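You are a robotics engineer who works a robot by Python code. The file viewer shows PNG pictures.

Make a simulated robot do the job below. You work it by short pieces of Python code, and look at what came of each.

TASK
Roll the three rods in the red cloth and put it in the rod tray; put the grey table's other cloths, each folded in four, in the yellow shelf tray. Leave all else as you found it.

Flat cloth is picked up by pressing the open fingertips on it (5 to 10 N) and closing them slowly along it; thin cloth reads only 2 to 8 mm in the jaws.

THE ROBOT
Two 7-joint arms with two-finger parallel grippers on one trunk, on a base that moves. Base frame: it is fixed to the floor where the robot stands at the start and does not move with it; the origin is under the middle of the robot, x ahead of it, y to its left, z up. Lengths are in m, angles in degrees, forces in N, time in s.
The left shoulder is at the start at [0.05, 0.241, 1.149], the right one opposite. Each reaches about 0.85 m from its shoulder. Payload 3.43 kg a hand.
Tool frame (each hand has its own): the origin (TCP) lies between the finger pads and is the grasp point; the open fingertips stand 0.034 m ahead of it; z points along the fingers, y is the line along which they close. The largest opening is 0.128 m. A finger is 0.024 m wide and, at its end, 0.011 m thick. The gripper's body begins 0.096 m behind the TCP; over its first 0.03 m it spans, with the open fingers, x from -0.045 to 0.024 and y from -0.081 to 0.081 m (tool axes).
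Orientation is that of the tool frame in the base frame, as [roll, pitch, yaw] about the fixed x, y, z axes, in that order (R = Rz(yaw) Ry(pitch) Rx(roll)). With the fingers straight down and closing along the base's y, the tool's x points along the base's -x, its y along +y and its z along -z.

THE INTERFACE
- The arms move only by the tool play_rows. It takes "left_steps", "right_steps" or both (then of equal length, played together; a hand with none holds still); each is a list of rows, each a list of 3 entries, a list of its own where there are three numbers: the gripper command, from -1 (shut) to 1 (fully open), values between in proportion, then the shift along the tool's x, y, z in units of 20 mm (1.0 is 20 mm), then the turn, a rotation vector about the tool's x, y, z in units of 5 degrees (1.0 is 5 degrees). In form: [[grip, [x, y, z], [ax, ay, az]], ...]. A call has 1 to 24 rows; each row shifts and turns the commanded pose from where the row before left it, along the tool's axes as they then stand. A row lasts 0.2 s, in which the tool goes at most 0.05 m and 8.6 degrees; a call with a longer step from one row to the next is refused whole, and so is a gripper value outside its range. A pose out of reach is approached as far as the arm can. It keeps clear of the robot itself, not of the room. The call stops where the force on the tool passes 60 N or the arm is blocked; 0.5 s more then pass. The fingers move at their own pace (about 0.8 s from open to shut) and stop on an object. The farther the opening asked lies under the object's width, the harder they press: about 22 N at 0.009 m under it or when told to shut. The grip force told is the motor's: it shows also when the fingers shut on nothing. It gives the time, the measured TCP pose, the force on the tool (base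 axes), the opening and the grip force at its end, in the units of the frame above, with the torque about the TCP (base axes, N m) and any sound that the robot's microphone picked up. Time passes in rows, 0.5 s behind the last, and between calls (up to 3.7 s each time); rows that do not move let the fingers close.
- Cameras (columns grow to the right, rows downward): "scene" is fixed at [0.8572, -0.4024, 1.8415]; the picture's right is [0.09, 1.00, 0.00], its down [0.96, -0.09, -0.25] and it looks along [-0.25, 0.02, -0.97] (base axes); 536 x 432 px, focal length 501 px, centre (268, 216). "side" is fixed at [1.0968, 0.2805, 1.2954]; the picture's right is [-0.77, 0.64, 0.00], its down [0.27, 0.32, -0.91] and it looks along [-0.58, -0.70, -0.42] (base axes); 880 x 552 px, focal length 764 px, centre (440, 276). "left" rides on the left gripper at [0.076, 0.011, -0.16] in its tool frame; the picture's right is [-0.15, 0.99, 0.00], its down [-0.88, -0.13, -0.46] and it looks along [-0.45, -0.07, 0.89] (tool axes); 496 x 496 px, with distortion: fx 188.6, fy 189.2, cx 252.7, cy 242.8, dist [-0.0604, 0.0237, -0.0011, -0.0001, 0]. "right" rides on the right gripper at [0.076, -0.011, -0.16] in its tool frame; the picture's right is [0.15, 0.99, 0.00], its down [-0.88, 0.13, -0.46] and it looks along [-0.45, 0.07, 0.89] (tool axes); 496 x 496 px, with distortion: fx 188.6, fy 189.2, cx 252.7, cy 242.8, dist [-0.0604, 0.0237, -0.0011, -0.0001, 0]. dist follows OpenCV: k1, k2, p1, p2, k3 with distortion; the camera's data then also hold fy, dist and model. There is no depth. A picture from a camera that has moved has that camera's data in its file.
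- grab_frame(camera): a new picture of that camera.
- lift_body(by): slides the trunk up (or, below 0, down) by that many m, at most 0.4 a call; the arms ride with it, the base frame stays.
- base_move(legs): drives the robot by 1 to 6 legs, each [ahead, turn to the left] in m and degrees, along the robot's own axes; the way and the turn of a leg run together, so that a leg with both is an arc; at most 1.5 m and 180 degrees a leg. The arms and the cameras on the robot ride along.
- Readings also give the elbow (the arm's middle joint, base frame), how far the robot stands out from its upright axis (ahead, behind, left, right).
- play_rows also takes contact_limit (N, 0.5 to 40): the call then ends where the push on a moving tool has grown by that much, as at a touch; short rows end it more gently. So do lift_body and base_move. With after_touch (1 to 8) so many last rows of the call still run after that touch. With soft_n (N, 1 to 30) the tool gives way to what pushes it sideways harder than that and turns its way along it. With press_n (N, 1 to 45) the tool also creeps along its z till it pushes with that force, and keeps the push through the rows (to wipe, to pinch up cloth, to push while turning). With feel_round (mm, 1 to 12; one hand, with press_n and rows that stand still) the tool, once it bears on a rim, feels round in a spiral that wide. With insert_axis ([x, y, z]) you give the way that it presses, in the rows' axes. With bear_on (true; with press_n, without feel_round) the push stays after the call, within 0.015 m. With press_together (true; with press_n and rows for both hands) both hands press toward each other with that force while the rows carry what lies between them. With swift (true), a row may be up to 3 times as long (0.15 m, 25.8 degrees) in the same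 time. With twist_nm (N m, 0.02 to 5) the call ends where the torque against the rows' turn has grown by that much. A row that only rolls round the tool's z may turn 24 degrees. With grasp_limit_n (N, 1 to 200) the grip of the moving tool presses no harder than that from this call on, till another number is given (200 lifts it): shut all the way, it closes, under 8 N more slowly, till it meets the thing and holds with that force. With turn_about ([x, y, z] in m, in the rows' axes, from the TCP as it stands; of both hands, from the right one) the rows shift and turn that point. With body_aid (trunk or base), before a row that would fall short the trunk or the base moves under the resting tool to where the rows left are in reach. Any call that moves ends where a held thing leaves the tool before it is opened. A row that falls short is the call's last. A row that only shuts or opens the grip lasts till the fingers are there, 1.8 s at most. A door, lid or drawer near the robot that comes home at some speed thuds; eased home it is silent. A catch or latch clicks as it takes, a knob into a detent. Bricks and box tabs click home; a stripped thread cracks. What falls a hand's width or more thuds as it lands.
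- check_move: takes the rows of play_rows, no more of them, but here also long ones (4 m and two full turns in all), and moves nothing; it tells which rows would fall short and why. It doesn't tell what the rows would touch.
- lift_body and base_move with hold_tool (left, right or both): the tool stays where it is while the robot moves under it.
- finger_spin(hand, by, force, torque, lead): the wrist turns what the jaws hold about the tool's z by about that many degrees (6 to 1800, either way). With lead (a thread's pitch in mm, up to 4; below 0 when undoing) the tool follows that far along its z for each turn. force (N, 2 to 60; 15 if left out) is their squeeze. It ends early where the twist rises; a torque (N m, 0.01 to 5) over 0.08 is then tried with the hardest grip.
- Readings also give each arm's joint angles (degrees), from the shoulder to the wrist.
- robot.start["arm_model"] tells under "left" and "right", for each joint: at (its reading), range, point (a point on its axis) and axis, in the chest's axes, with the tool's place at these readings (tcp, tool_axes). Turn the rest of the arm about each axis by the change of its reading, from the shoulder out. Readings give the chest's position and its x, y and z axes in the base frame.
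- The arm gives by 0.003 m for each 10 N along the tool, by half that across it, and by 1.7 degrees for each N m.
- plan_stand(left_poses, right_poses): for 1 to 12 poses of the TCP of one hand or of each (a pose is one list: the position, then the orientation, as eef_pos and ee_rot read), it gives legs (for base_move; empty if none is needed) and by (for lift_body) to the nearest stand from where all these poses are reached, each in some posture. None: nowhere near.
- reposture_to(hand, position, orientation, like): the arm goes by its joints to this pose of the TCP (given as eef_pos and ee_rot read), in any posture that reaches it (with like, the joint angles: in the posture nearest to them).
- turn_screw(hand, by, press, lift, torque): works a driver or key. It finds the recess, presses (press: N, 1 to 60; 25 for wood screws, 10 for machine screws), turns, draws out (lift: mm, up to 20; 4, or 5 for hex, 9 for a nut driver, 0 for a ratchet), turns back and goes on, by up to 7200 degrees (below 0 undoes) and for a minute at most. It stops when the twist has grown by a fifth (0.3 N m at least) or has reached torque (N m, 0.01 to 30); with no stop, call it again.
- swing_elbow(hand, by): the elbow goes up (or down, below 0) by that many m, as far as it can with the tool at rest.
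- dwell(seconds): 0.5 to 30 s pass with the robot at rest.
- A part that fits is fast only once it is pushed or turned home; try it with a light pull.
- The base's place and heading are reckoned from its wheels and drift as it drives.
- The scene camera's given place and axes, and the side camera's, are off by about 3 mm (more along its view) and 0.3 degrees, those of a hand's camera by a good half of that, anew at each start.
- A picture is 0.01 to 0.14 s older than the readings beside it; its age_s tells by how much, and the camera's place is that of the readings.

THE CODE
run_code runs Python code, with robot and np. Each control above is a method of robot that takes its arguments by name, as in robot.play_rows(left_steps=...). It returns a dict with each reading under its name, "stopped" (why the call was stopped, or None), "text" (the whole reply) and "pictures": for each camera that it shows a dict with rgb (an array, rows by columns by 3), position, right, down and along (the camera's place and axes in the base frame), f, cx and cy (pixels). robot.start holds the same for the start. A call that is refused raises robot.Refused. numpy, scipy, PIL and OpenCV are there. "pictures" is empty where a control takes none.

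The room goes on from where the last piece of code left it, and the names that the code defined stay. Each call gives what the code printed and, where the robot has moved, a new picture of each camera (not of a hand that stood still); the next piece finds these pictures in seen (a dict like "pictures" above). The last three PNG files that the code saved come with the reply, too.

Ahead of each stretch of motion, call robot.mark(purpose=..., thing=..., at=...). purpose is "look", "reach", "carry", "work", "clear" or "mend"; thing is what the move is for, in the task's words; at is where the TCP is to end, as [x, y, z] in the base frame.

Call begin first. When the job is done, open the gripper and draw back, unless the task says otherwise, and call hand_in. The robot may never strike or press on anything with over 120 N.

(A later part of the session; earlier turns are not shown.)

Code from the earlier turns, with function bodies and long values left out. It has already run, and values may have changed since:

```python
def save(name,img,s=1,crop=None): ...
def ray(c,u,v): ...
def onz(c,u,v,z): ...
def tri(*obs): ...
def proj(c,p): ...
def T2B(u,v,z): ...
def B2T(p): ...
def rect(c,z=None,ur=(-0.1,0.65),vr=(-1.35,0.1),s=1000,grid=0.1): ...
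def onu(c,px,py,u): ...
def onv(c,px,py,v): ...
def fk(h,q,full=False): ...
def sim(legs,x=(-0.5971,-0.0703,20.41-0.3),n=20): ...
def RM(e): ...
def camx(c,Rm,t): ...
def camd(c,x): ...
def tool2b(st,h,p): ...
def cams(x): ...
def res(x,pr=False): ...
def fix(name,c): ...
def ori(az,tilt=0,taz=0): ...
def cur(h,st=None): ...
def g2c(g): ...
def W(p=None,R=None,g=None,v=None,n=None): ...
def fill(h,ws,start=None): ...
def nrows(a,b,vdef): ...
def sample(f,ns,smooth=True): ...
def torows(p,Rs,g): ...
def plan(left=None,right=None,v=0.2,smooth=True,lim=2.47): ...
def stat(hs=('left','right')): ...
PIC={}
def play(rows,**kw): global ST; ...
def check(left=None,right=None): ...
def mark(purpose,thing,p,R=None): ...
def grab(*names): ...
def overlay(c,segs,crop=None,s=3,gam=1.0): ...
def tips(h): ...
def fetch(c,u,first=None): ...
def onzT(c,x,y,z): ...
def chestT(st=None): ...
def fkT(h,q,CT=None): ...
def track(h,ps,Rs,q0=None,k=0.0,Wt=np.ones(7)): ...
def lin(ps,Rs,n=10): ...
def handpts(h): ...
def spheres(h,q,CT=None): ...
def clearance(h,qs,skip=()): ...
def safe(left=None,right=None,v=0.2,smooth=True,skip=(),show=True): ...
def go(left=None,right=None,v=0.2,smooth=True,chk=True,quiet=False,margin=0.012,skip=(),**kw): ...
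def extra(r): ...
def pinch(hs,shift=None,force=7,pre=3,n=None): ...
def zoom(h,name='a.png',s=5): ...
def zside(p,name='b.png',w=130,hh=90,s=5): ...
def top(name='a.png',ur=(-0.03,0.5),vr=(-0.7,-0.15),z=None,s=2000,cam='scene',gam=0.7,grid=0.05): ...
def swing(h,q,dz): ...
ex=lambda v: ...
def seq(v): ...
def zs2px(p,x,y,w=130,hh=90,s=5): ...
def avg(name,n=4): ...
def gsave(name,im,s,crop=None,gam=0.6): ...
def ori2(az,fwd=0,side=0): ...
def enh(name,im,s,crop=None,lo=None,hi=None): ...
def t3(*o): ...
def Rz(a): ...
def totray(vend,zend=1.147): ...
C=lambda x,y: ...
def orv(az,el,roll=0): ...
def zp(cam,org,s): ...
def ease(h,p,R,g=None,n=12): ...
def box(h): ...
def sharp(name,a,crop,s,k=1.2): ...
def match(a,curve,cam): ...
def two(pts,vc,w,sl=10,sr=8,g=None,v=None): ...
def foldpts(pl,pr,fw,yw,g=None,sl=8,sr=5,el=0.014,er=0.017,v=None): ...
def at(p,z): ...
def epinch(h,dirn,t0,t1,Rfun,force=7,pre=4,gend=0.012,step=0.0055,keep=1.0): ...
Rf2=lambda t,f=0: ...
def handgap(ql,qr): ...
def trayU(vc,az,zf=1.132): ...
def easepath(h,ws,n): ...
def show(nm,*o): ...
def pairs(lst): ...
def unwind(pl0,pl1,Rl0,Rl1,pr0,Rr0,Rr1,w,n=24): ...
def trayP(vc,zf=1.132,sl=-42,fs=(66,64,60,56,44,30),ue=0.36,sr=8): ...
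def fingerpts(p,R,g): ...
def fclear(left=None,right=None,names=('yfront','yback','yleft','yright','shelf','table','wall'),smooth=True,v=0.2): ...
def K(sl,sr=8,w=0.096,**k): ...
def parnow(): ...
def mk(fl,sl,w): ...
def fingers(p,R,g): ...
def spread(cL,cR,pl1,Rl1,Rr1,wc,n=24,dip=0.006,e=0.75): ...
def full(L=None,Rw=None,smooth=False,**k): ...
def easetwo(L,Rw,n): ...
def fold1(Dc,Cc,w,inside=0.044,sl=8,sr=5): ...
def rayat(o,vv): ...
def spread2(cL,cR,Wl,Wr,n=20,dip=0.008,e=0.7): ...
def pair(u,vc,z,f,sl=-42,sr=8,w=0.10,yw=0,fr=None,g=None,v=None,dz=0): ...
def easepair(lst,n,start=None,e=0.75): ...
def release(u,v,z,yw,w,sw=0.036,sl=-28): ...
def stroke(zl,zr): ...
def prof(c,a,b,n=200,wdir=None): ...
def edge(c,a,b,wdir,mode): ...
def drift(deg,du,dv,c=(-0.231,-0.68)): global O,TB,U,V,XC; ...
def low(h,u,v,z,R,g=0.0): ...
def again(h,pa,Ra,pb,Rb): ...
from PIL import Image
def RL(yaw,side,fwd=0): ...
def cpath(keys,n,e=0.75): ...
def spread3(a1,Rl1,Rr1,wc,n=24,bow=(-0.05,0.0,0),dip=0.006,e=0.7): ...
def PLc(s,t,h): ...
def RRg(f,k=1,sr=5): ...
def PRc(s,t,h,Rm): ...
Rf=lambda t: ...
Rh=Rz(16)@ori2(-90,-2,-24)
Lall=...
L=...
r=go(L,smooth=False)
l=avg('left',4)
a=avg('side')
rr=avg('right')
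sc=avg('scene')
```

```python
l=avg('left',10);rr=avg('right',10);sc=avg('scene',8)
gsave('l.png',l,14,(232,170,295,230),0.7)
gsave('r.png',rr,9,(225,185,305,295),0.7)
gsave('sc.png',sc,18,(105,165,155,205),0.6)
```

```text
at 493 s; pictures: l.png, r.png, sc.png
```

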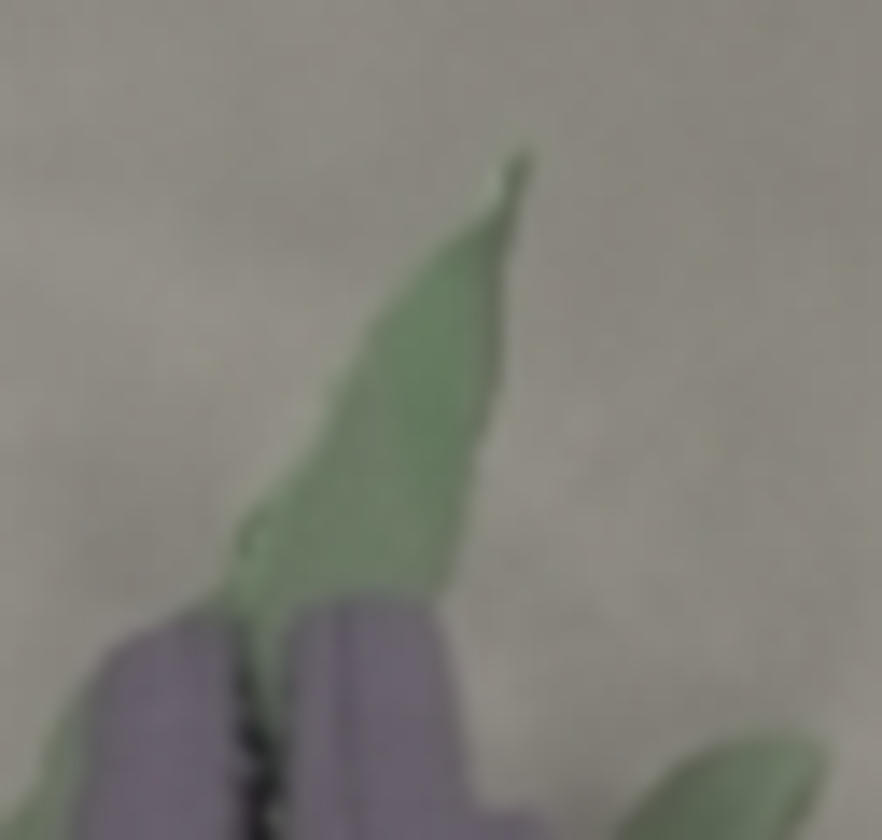

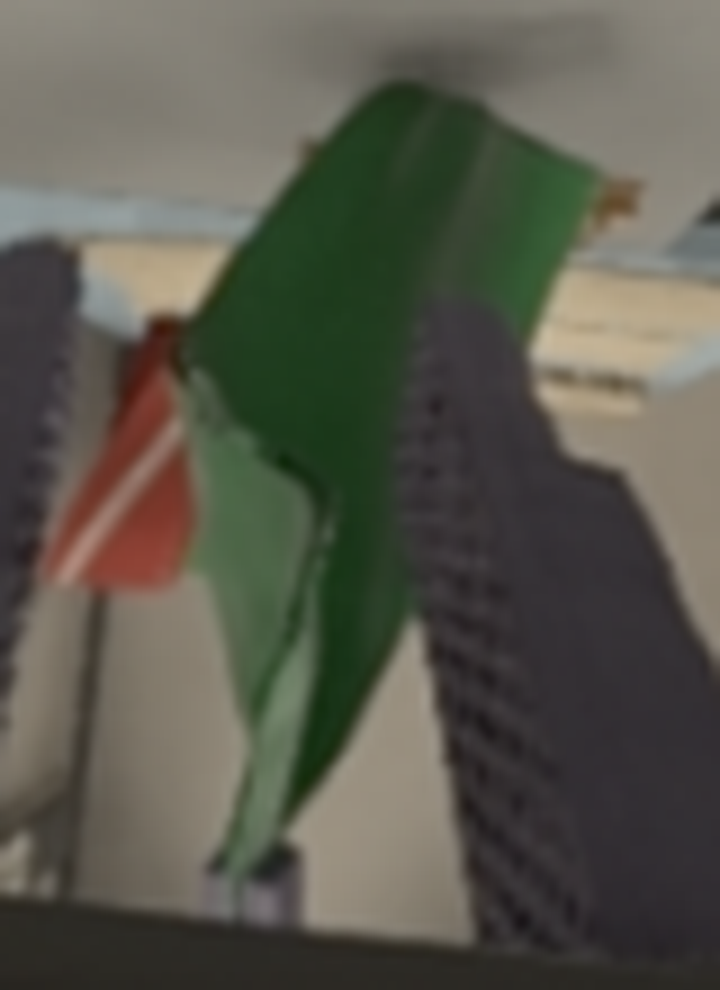

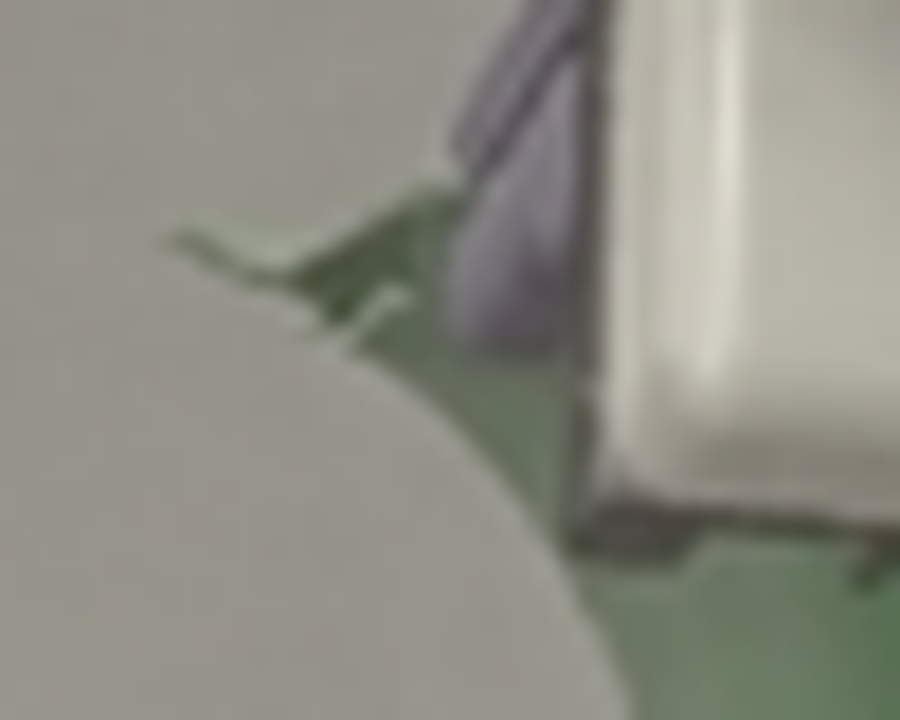

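```python
Lf=zp('left',(232,170),14);Rc=zp('right',(225,185),9);Sc=zp('scene',(105,165),18)
print(t3(Lf(527,142),Sc(160,238)),t3(Lf(527,142),Rc(328,505)),t3(Lf(527,142),Rc(328,505),Sc(160,238)))
print(match(Lf(527,142),[(180,360),(280,460),(330,500),(325,560),(290,650),(240,800)],Rc))
lower=[(527,142),(480,215),(400,300),(340,380),(290,470),(230,560),(170,620),(80,700)]
for q in [(280,460),(240,425),(205,385),(180,360)]: print('lower edge',match(Rc(*q),lower,Lf))
upper=[(527,142),(505,260),(495,380),(460,500),(440,590)]
for q in [(325,560),(318,620),(310,700)]: print('upper edge',match(Rc(*q),upper,Lf))
print(cur('left')[0])
```

```text
(array([ 0.1355, -0.5069,  0.9535]), np.float64(0.0002)) (array([ 0.1362, -0.5085,  0.9484]), np.float64(0.0007)) (array([ 0.1356, -0.5085,  0.9487]), np.float64(0.0013))
(array([ 0.136 , -0.5048,  0.9616]), np.float64(0.0001), array([325., 555.]))
lower edge (array([ 0.1537, -0.4792,  0.9379]), np.float64(0.0), array([340., 380.]))
lower edge (array([ 0.1697, -0.4493,  0.9287]), np.float64(0.0), array([181., 609.]))
lower edge (array([ 0.1828, -0.4367,  0.9174]), np.float64(0.0008), array([ 80., 700.]))
lower edge (array([ 0.1874, -0.4376,  0.9103]), np.float64(0.0047), array([ 80., 700.]))
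upper edge (array([ 0.136 , -0.5044,  0.9631]), np.float64(0.0001), array([527., 142.]))
upper edge (array([ 0.1365, -0.4938,  0.98  ]), np.float64(0.0), array([517., 196.]))
upper edge (array([ 0.1369, -0.4736,  1.0046]), np.float64(0.0), array([499., 336.]))
[ 0.1509 -0.4282  1.0647]
at 493 s; pictures: none, as the robot has not moved
```

```python
Cn=np.array([0.1357,-0.507,0.954]);nrm=np.array([-0.87,0.41,-0.269])
for rl in (165,170,175,180,185,190,195): print(rl,abs(orv(70,-25,rl)[:,1]@nrm).round(3),end='; ')
rl=max((170,190),key=lambda a:abs(orv(70,-25,a)[:,1]@nrm));Rg=orv(70,-25,rl);print(Rg.round(2))
ppre=Cn-Rg@np.array([0.014,0,0.024]);pin=Cn-Rg@np.array([0.014,0,-0.024])
Rw=easepath('right',[W(ppre-0.07*Rg[:,2]+[0.008,0,-0.012],Rg,0.04),W(ppre,Rg,0.04)],13)
full([W(n=1)]*15,Rw+[W(pin,n=1),W(n=1)])
```

```text
165 0.979; 170 0.979; 175 0.972; 180 0.958; 185 0.936; 190 0.907; 195 0.872; [[ 0.02 -0.95  0.31]
 [-0.45  0.27  0.85]
 [-0.89 -0.16 -0.42]]
left 15 rows; end q [109.  74. -80. 113. -59.  93. -27.] elbow [-0.08 -0.15  1.19] {}
right 15 rows; end q [ 69.  20. -88. 123.  27. -43.  39.] elbow [ 0.1  -1.01  1.05] {}
15 rows: every row is in reach
handgap 0.202
at 493 s; pictures: scene, side
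```

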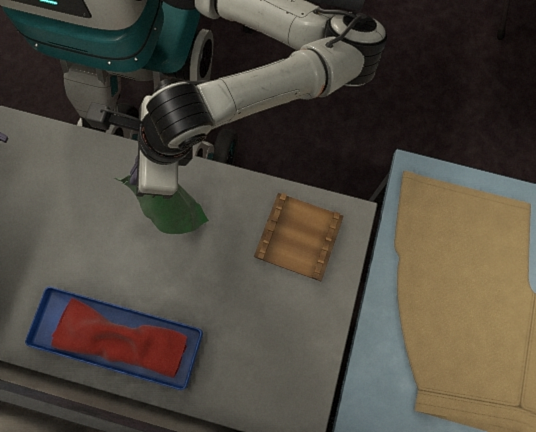

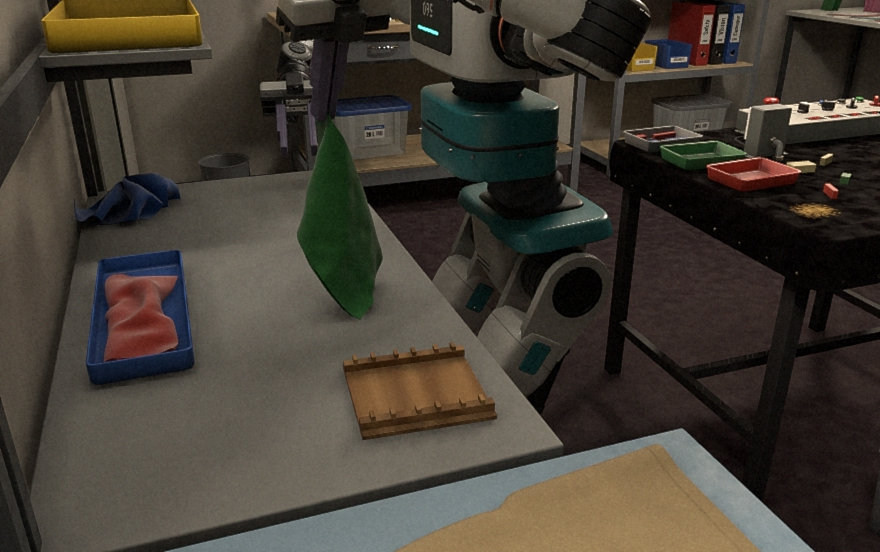

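```python
mark('reach','green cloth',pin,Rg)
r=go(None,Rw,smooth=False)
l=avg('left',8);rr=avg('right',8)
gsave('l.png',l,9,(222,125,322,230),0.7)
gsave('r.png',rr,7,(200,170,320,295),0.7)
Image.fromarray(overlay(PIC['right'],fingers(pin,Rg,0.04)+[[Cn,Cn+[0,0,0.001]]],(200,170,320,295),7,0.7)).save('o.png')
```

```text
right tip [ 0.1275 -0.5204  0.9779] z [ 0.31  0.85 -0.42] x [ 0.02 -0.45 -0.89] gap 0.04 gf 0.1 F [-1.3  0.6 -0.6] q [128.7, 3.9, -136.6, 131.7, 156.3, 39.8, -41.7] elb [ 0.07 -0.93  1.33]
at 496 s; pictures: scene, right, side, l.png, r.png, o.png
```

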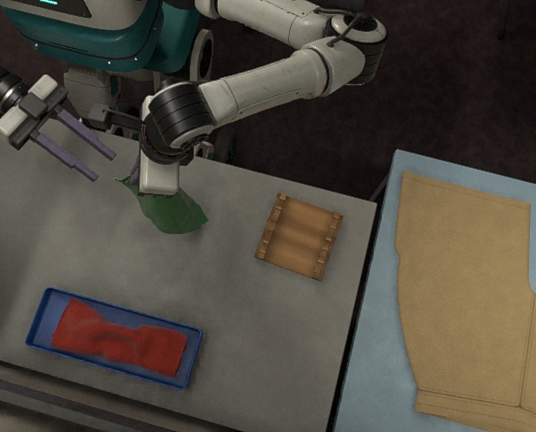

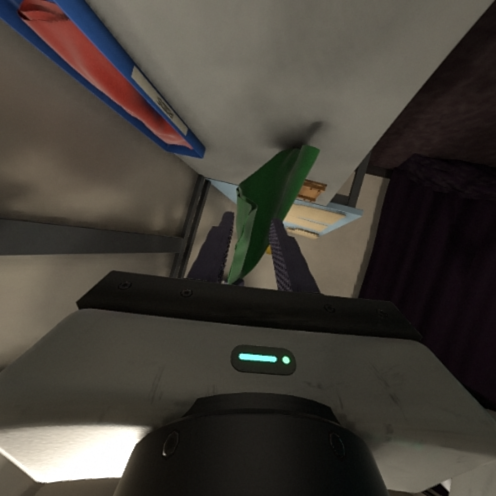

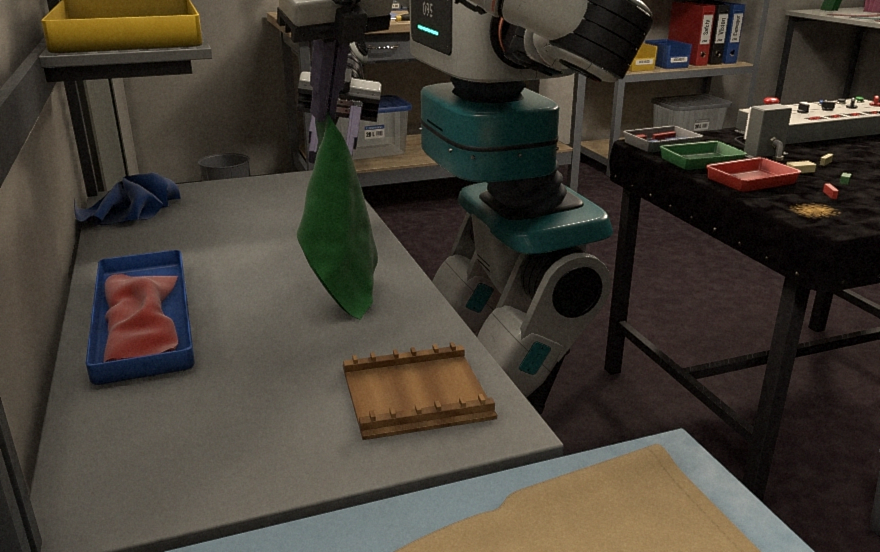

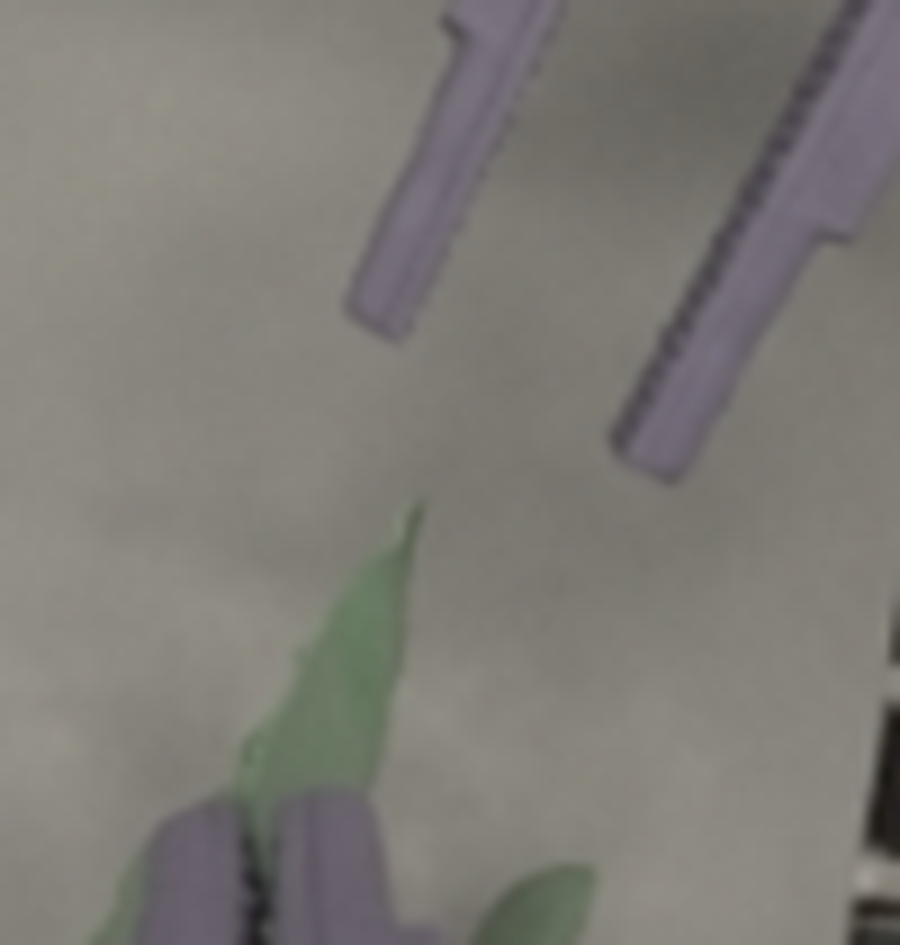

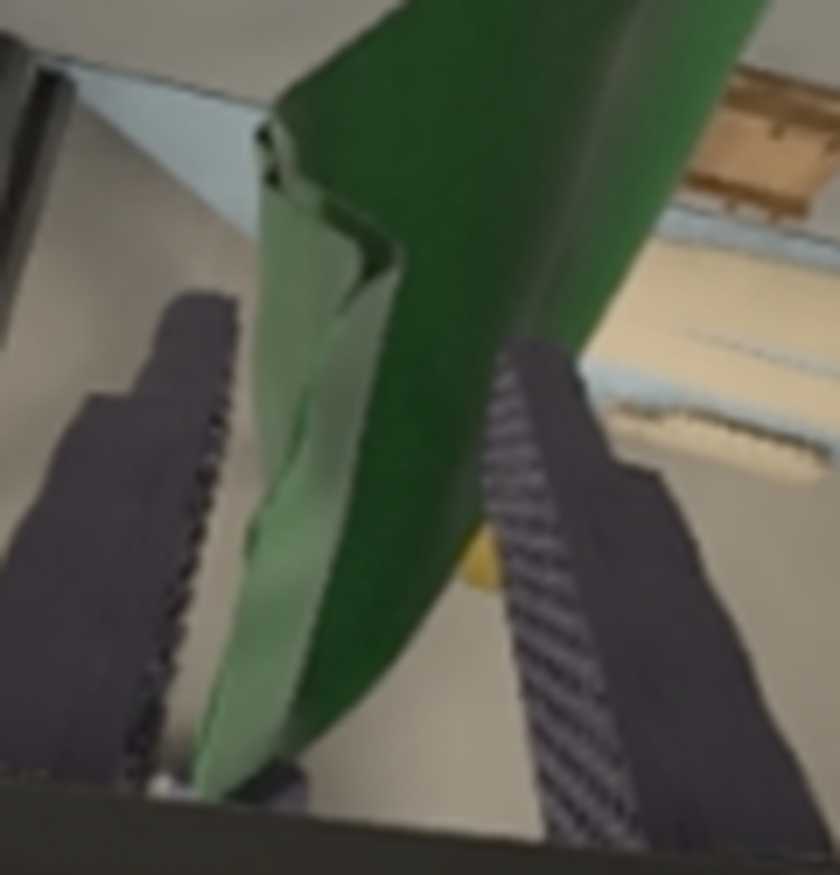

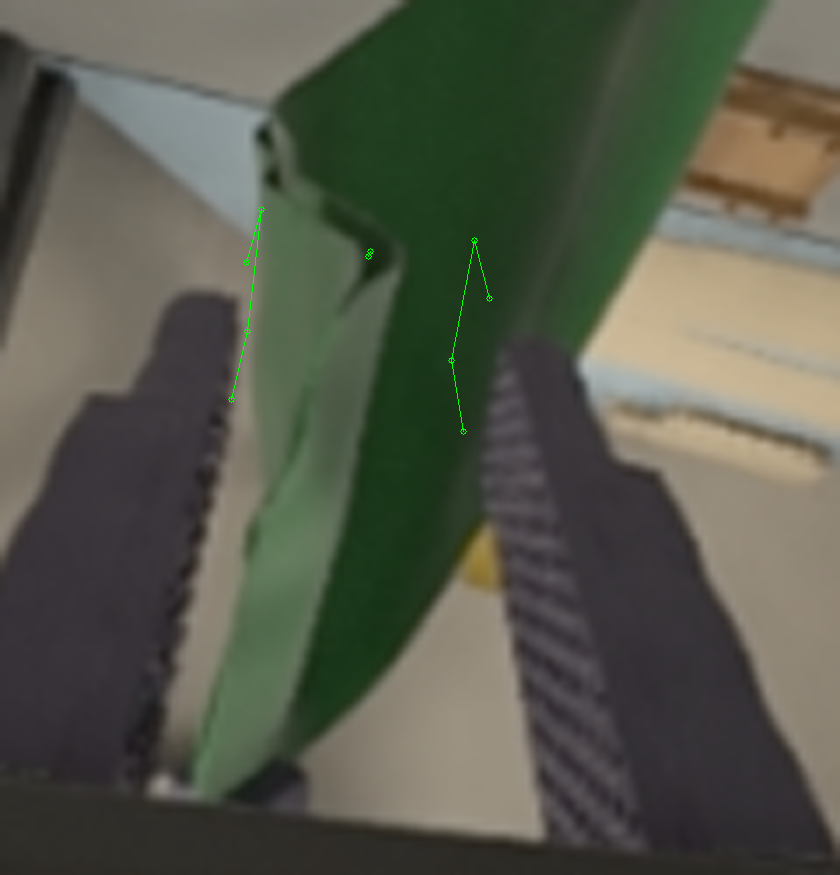

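```python
sc=avg('scene',8)
Lf=zp('left',(222,125),9);Rc=zp('right',(200,170),7)
pr,Rr_=cur('right')
A,e=t3(Lf(424,495),Rc(403,250));print('near corner',A,e,'tool',Rr_.T@(A-pr))
lower=[(424,495),(395,545),(345,595),(305,655),(285,700),(245,745),(225,790)]
for q in [(360,255),(322,215),(290,190)]:
    m=match(Rc(*q),lower,Lf);print('far lower',m,'tool',Rr_.T@(m[0]-pr))
up=[(424,495),(410,560),(400,660),(385,740),(370,790)]
for q in [(390,310),(365,420),(345,530)]:
    m=match(Rc(*q),up,Lf);print('near upper',m,'tool',Rr_.T@(m[0]-pr))
for q in [(340,310),(310,385),(285,470),(250,540)]:
    m=match(Rc(*q),lower,Lf);print('far upper',m,'tool',Rr_.T@(m[0]-pr))
sharp('l.png',PIC['left']['rgb'],(238,172,282,222),18,1.0)
sharp('sc.png',sc,(105,165,150,200),20,0.8)
```

```text
near corner [ 0.1336 -0.5071  0.9525] 0.0031 tool [0.0169 0.0019 0.0238]
far lower (array([ 0.1384, -0.5029,  0.9544]), np.float64(0.0), array([411., 518.])) tool [ 0.0134 -0.0018  0.0282]
far lower (array([ 0.1584, -0.4661,  0.9423]), np.float64(0.0), array([274., 712.])) tool [ 0.0083 -0.009   0.0708]
far lower (array([ 0.1656, -0.4605,  0.9377]), np.float64(0.0025), array([245., 745.])) tool [ 0.01   -0.0136  0.0797]
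near upper (array([ 0.1365, -0.4778,  0.9588]), np.float64(0.0001), array([401., 651.])) tool [-0.0017  0.006   0.0471]
near upper (array([ 0.1372, -0.4673,  0.9796]), np.float64(0.0), array([395., 689.])) tool [-0.0251  0.0048  0.0476]
near upper (array([ 0.139 , -0.4482,  1.0023]), np.float64(0.0), array([371., 785.])) tool [-0.0539  0.0047  0.0549]
far upper (array([ 0.1413, -0.4944,  0.9633]), np.float64(0.0), array([390., 550.])) tool [ 0.0017 -0.0037  0.0326]
far upper (array([ 0.1447, -0.4866,  0.9772]), np.float64(0.0001), array([368., 572.])) tool [-0.0141 -0.0071  0.0345]
far upper (array([ 0.1464, -0.4802,  0.9936]), np.float64(0.0001), array([354., 586.])) tool [-0.0316 -0.0096  0.0336]
far upper (array([ 0.1567, -0.4539,  1.0101]), np.float64(0.0001), array([263., 725.])) tool [-0.0578 -0.0149  0.0523]
at 496 s; pictures: l.png, sc.png
```

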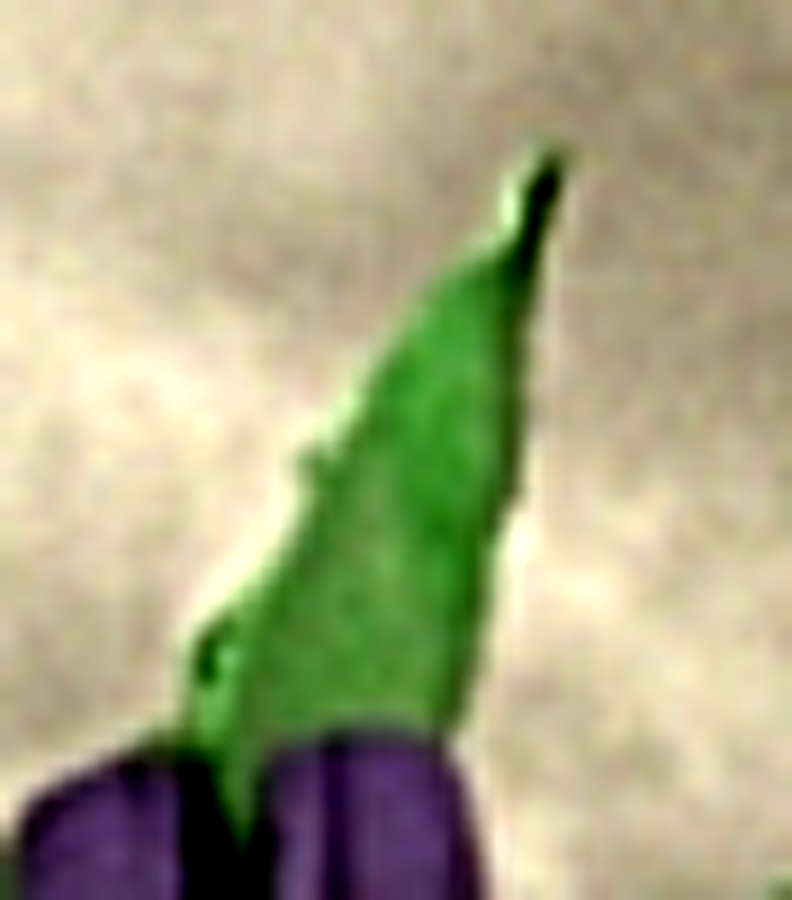

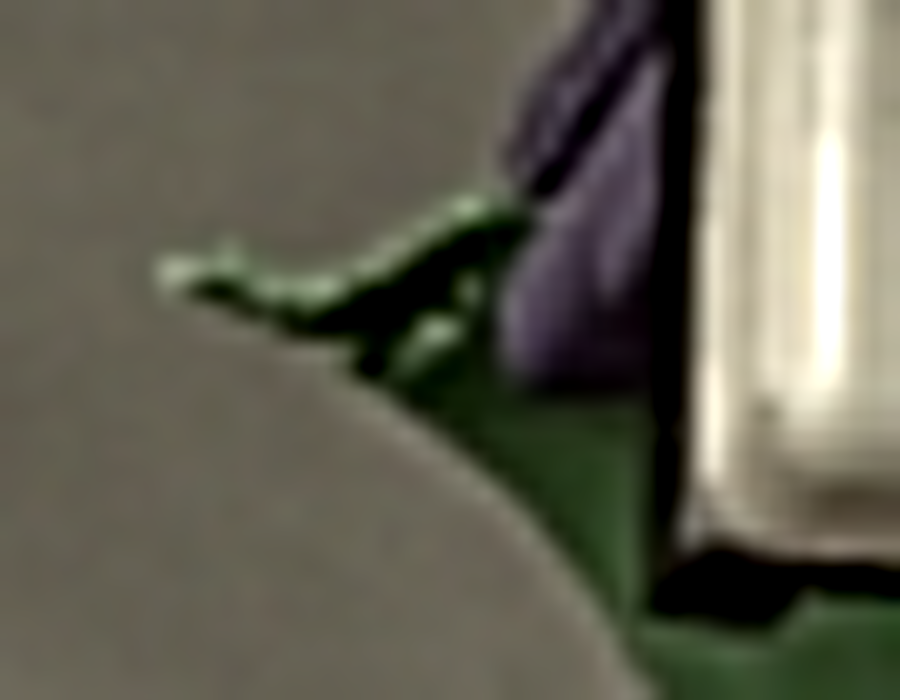

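```python
print(match(Rc(403,250),[(424,495),(410,560),(400,660)],Lf),match(Rc(403,250),[(424,495),(395,545),(345,595)],Lf))
pin=pr+Rr_@np.array([0.003,-0.0005,0.050])
Rw=ease('right',pin-0.003*Rr_[:,2],Rr_,0.036,n=5)+[W(pin,None,0.014,n=2),W(None,None,0.0,n=1)]
mark('reach','green cloth',pin,Rr_)
r=go(None,Rw,smooth=False)
l=avg('left',6);rr=avg('right',6)
gsave('l.png',l,7,(205,125,325,245),0.7)
gsave('r.png',rr,7,(200,160,320,285),0.7)
```

```text
(array([ 0.1364, -0.4817,  0.9478]), np.float64(0.0), array([402., 642.])) (array([ 0.1336, -0.5071,  0.9525]), np.float64(0.0031), array([424., 495.]))
right tip [ 0.1431 -0.48    0.9543] z [ 0.31  0.85 -0.42] x [ 0.02 -0.45 -0.89] gap 0.0025 gf 22.4 F [-2.   0.5  0. ] q [123.4, -3.3, -135.4, 122.6, 157.8, 39.4, -41.3] elb [ 0.09 -0.89  1.31]
at 499 s; pictures: scene, right, side, l.png, r.png
```

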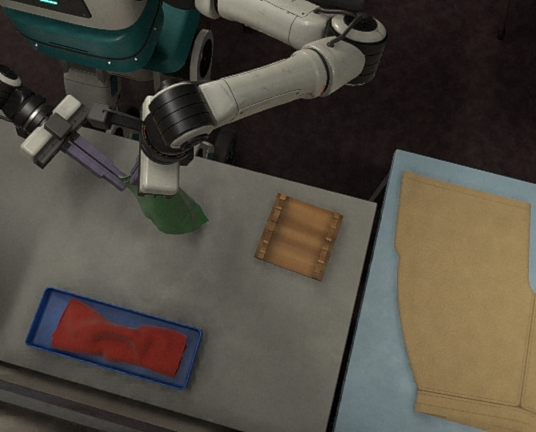

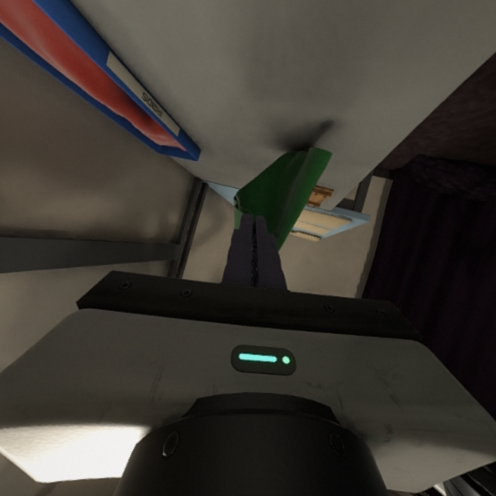

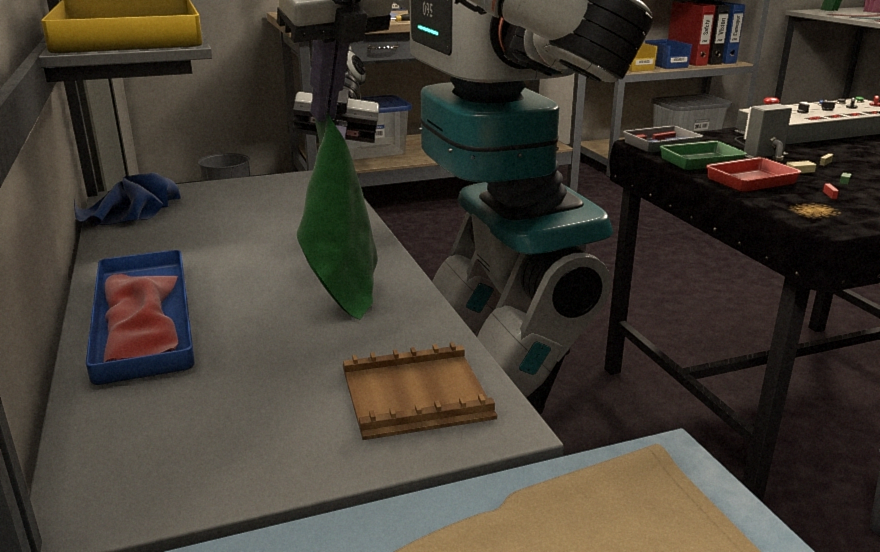

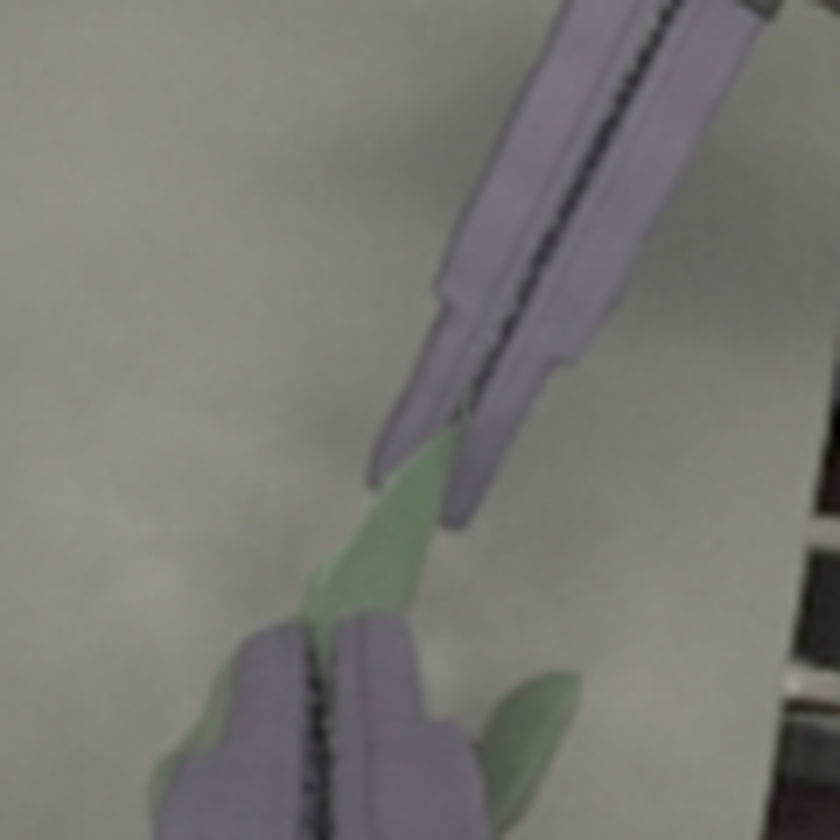

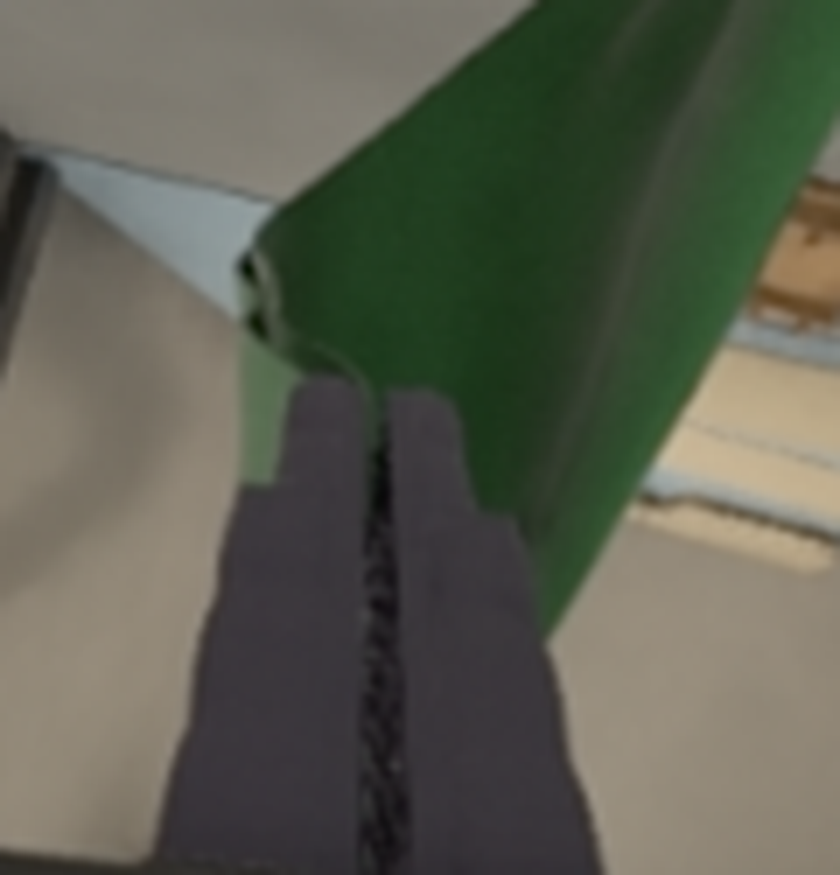

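```python
l=avg('left',14);rr=avg('right',14);sc=avg('scene',10)
sharp('l.png',l,(243,172,287,222),18,1.0)
gsave('r.png',rr*2.0,22,(228,190,268,228),0.7)
sharp('sc.png',sc,(105,163,150,200),20,0.8)
```

```text
at 499 s; pictures: l.png, r.png, sc.png
```

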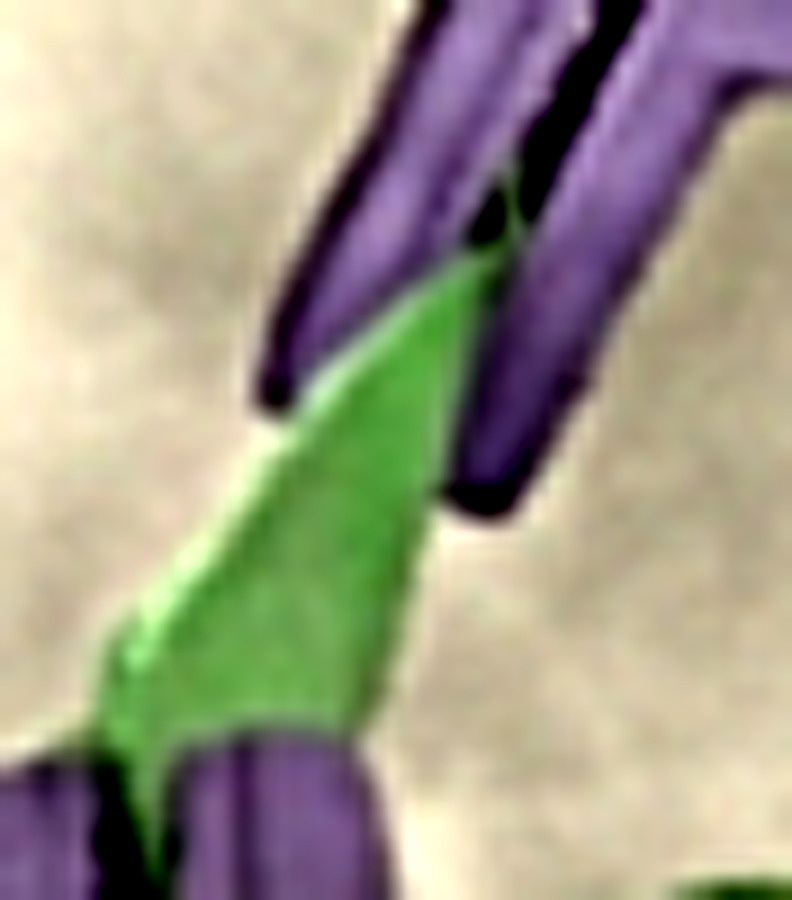

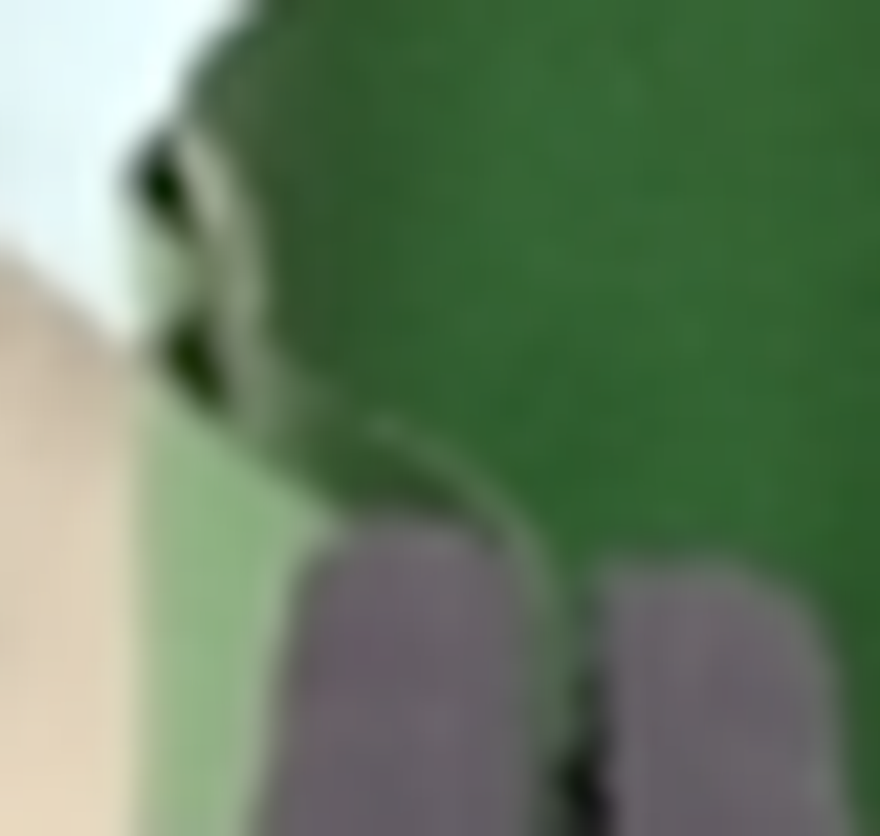

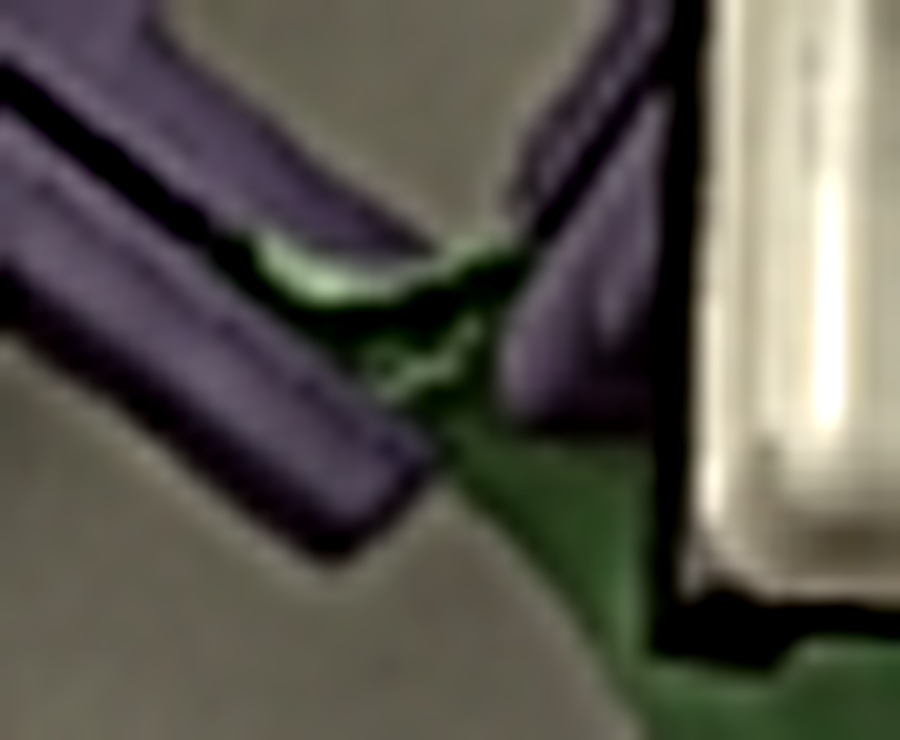

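```python
(pl,Rl),(pr,Rr_)=cur('left'),cur('right')
aL=np.array([0.010,0,-0.002]);bR=np.array([-0.012,0,-0.020])
print('edge now',np.linalg.norm(pl+Rl@aL-pr-Rr_@bR),'lower',np.linalg.norm(pl+Rl@np.array([0.01,0,0])-pr-Rr_@np.array([-0.012,0,0])))
for w in (0.095,0.105,0.115,0.12):
    Wl,Wr=pair(0.145,-0.52,1.19,15,-42,8,w,dz=-0.008)
    print(w,np.linalg.norm(Wl['p']+Wl['R']@aL-Wr['p']-Wr['R']@bR).round(4),np.linalg.norm(Wl['p']+Wl['R']@np.array([0.01,0,0])-Wr['p']-Wr['R']@np.array([-0.012,0,0])).round(4))
```

```text
edge now 0.11355844960093626 lower 0.11105176631068078
0.095 0.08 0.0768
0.105 0.09 0.0867
0.115 0.1 0.0966
0.12 0.105 0.1015
at 499 s; pictures: none, as the robot has not moved
```

```python
wg=0.105
Wl,Wr=pair(0.14,-0.525,1.18,15,-42,6,wg)
L,Rw=spread2(np.array([0.0,0,0]),np.array([-0.012,0,-0.005]),Wl,Wr,n=18,dip=0.008)
full(L,Rw)
```

```text
corner distance 0.111 0.094
left 18 rows; end q [112.  76. -70. 111. -46.  86. -46.] elbow [-0.1  -0.14  1.19] {}
right 18 rows; end q [ 163.   -7. -120.   80.  158.  -74.  -28.] elbow [-0.08 -0.87  1.44] {}
18 rows: every row is in reach
handgap 0.127
at 499 s; pictures: scene, side
```

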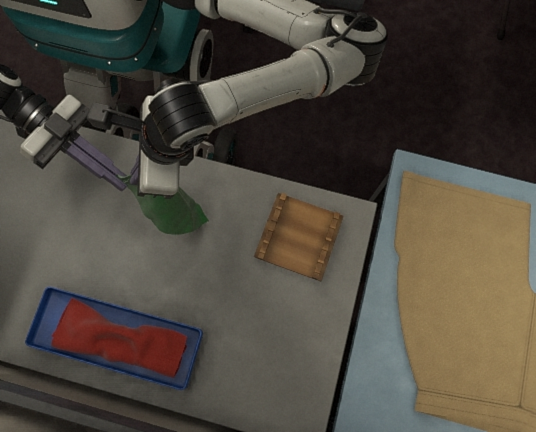

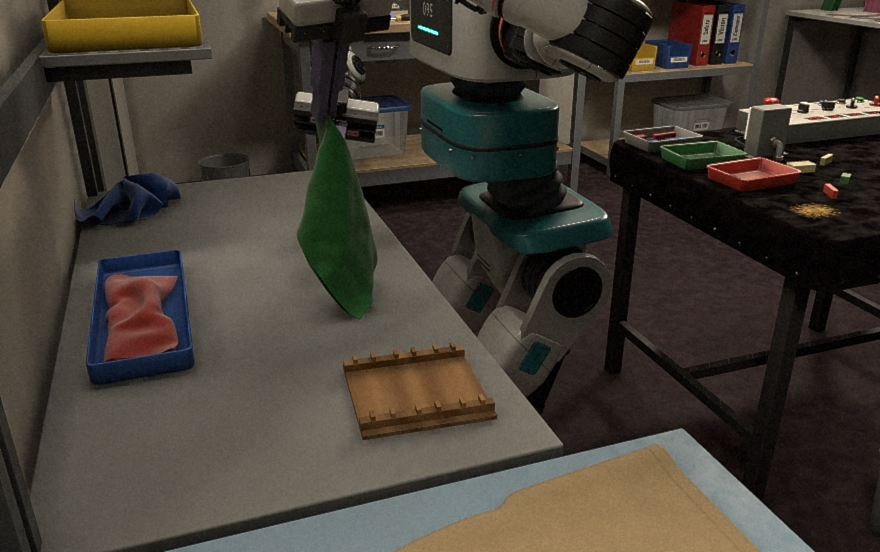

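```python
Wl,Wr=pair(0.14,-0.55,1.175,15,-42,6,wg)
L,Rw=spread2(np.array([0.0,0,0]),np.array([-0.012,0,-0.005]),Wl,Wr,n=18,dip=0.008)
vc=-0.893
car=[(0.155,-0.69,1.28,28,K(-42,6,wg)),(0.185,-0.82,1.41,48,K(-42,5,wg)),(0.25,vc+0.008,1.45,58,K(-42,4,wg)),(0.305,vc,1.44,60,K(-42,4,wg)),(0.312,vc,1.38,60,K(-42,4,wg)),(0.375,vc,1.33,57,K(-42,4,wg)),(0.445,vc,1.245,50,K(-42,4,wg)),(0.40,vc,1.21,42,K(-38,4,wg)),(0.35,vc,1.152,32,K(-32,4,wg))]
L2,R2=pairs(car)
for x in L2+R2: x['n']=5
safe(L+L2,Rw+R2,smooth=False)
t=check([L[5],L[11],L[-1]]+L2,[Rw[5],Rw[11],Rw[-1]]+R2)
full(L,Rw)
```

```text
corner distance 0.111 0.094
left 63 rows; end q [113.   4. -86.  70. -84.  61. -29.] elbow [ 0.1  -0.43  1.27] {'yfront': (0.039, 59, 'hand'), 'rail2': (0.058, 52, 'hand')}
right 63 rows; end q [ 128.   51. -101.   92.   97.  -82.  -49.] elbow [-0.01 -1.15  1.28] {}
every row is in reach
left 18 rows; end q [111.  74. -70. 114. -47.  83. -43.] elbow [-0.09 -0.14  1.2 ] {}
right 18 rows; end q [ 164.   -3. -121.   85.  158.  -72.  -29.] elbow [-0.09 -0.89  1.45] {}
18 rows: every row is in reach
handgap 0.127
at 499 s; pictures: scene, side
```

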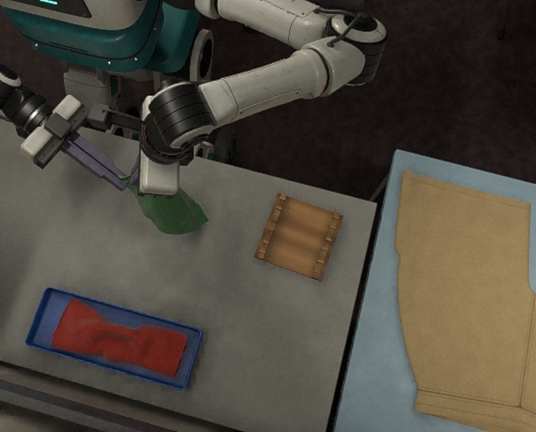

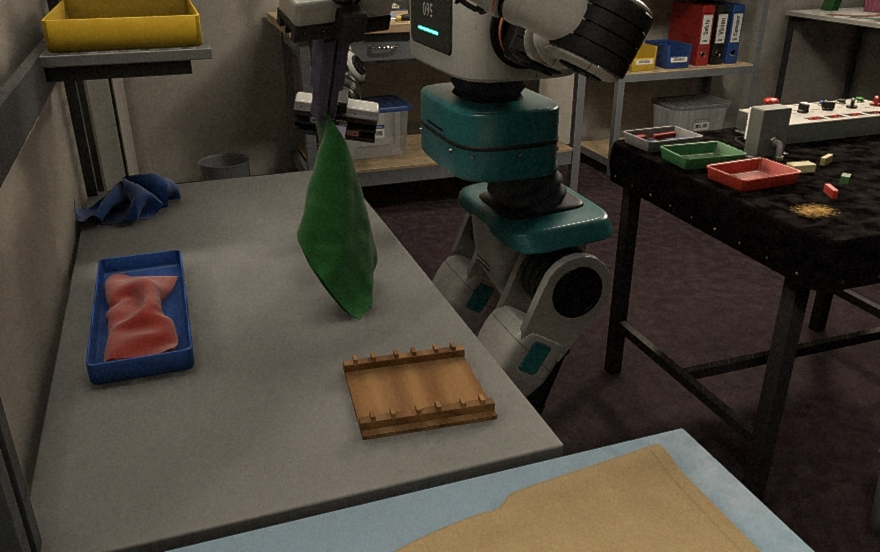

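```python
mark('carry','green cloth',L[-1]['p'],L[-1]['R'])
r=go(L,Rw,smooth=False)
l=avg('left',4);a=avg('side');rr=avg('right');sc=avg('scene')
gsave('h.png',np.hstack([l,rr]),1.5,None,0.7)
gsave('s.png',a,3,(220,0,440,260),0.7)
gsave('sc.png',sc,6,(10,110,170,240),0.6)
```

```text
left tip [ 0.1401 -0.4981  1.1745] z [ 0.19 -0.67 -0.72] x [-0.17 -0.75  0.64] gap 0.0028 gf 21.9 F [-0.8 -0.4  0.3] q [119.2, 74.1, -78.8, 113.8, -45.8, 81.2, -43.8] elb [-0.09 -0.14  1.2 ]
right tip [ 0.14   -0.6013  1.1754] z [ 0.26  0.1  -0.96] x [ 0.02 -0.99 -0.1 ] gap 0.0025 gf 21.9 F [0.3 0.6 0.4] q [148.4, 3.4, -101.7, 85.2, 135.1, -81.3, -13.8] elb [-0.01 -0.92  1.41]
at 503 s; pictures: scene, right, left, side, h.png, s.png, sc.png
```

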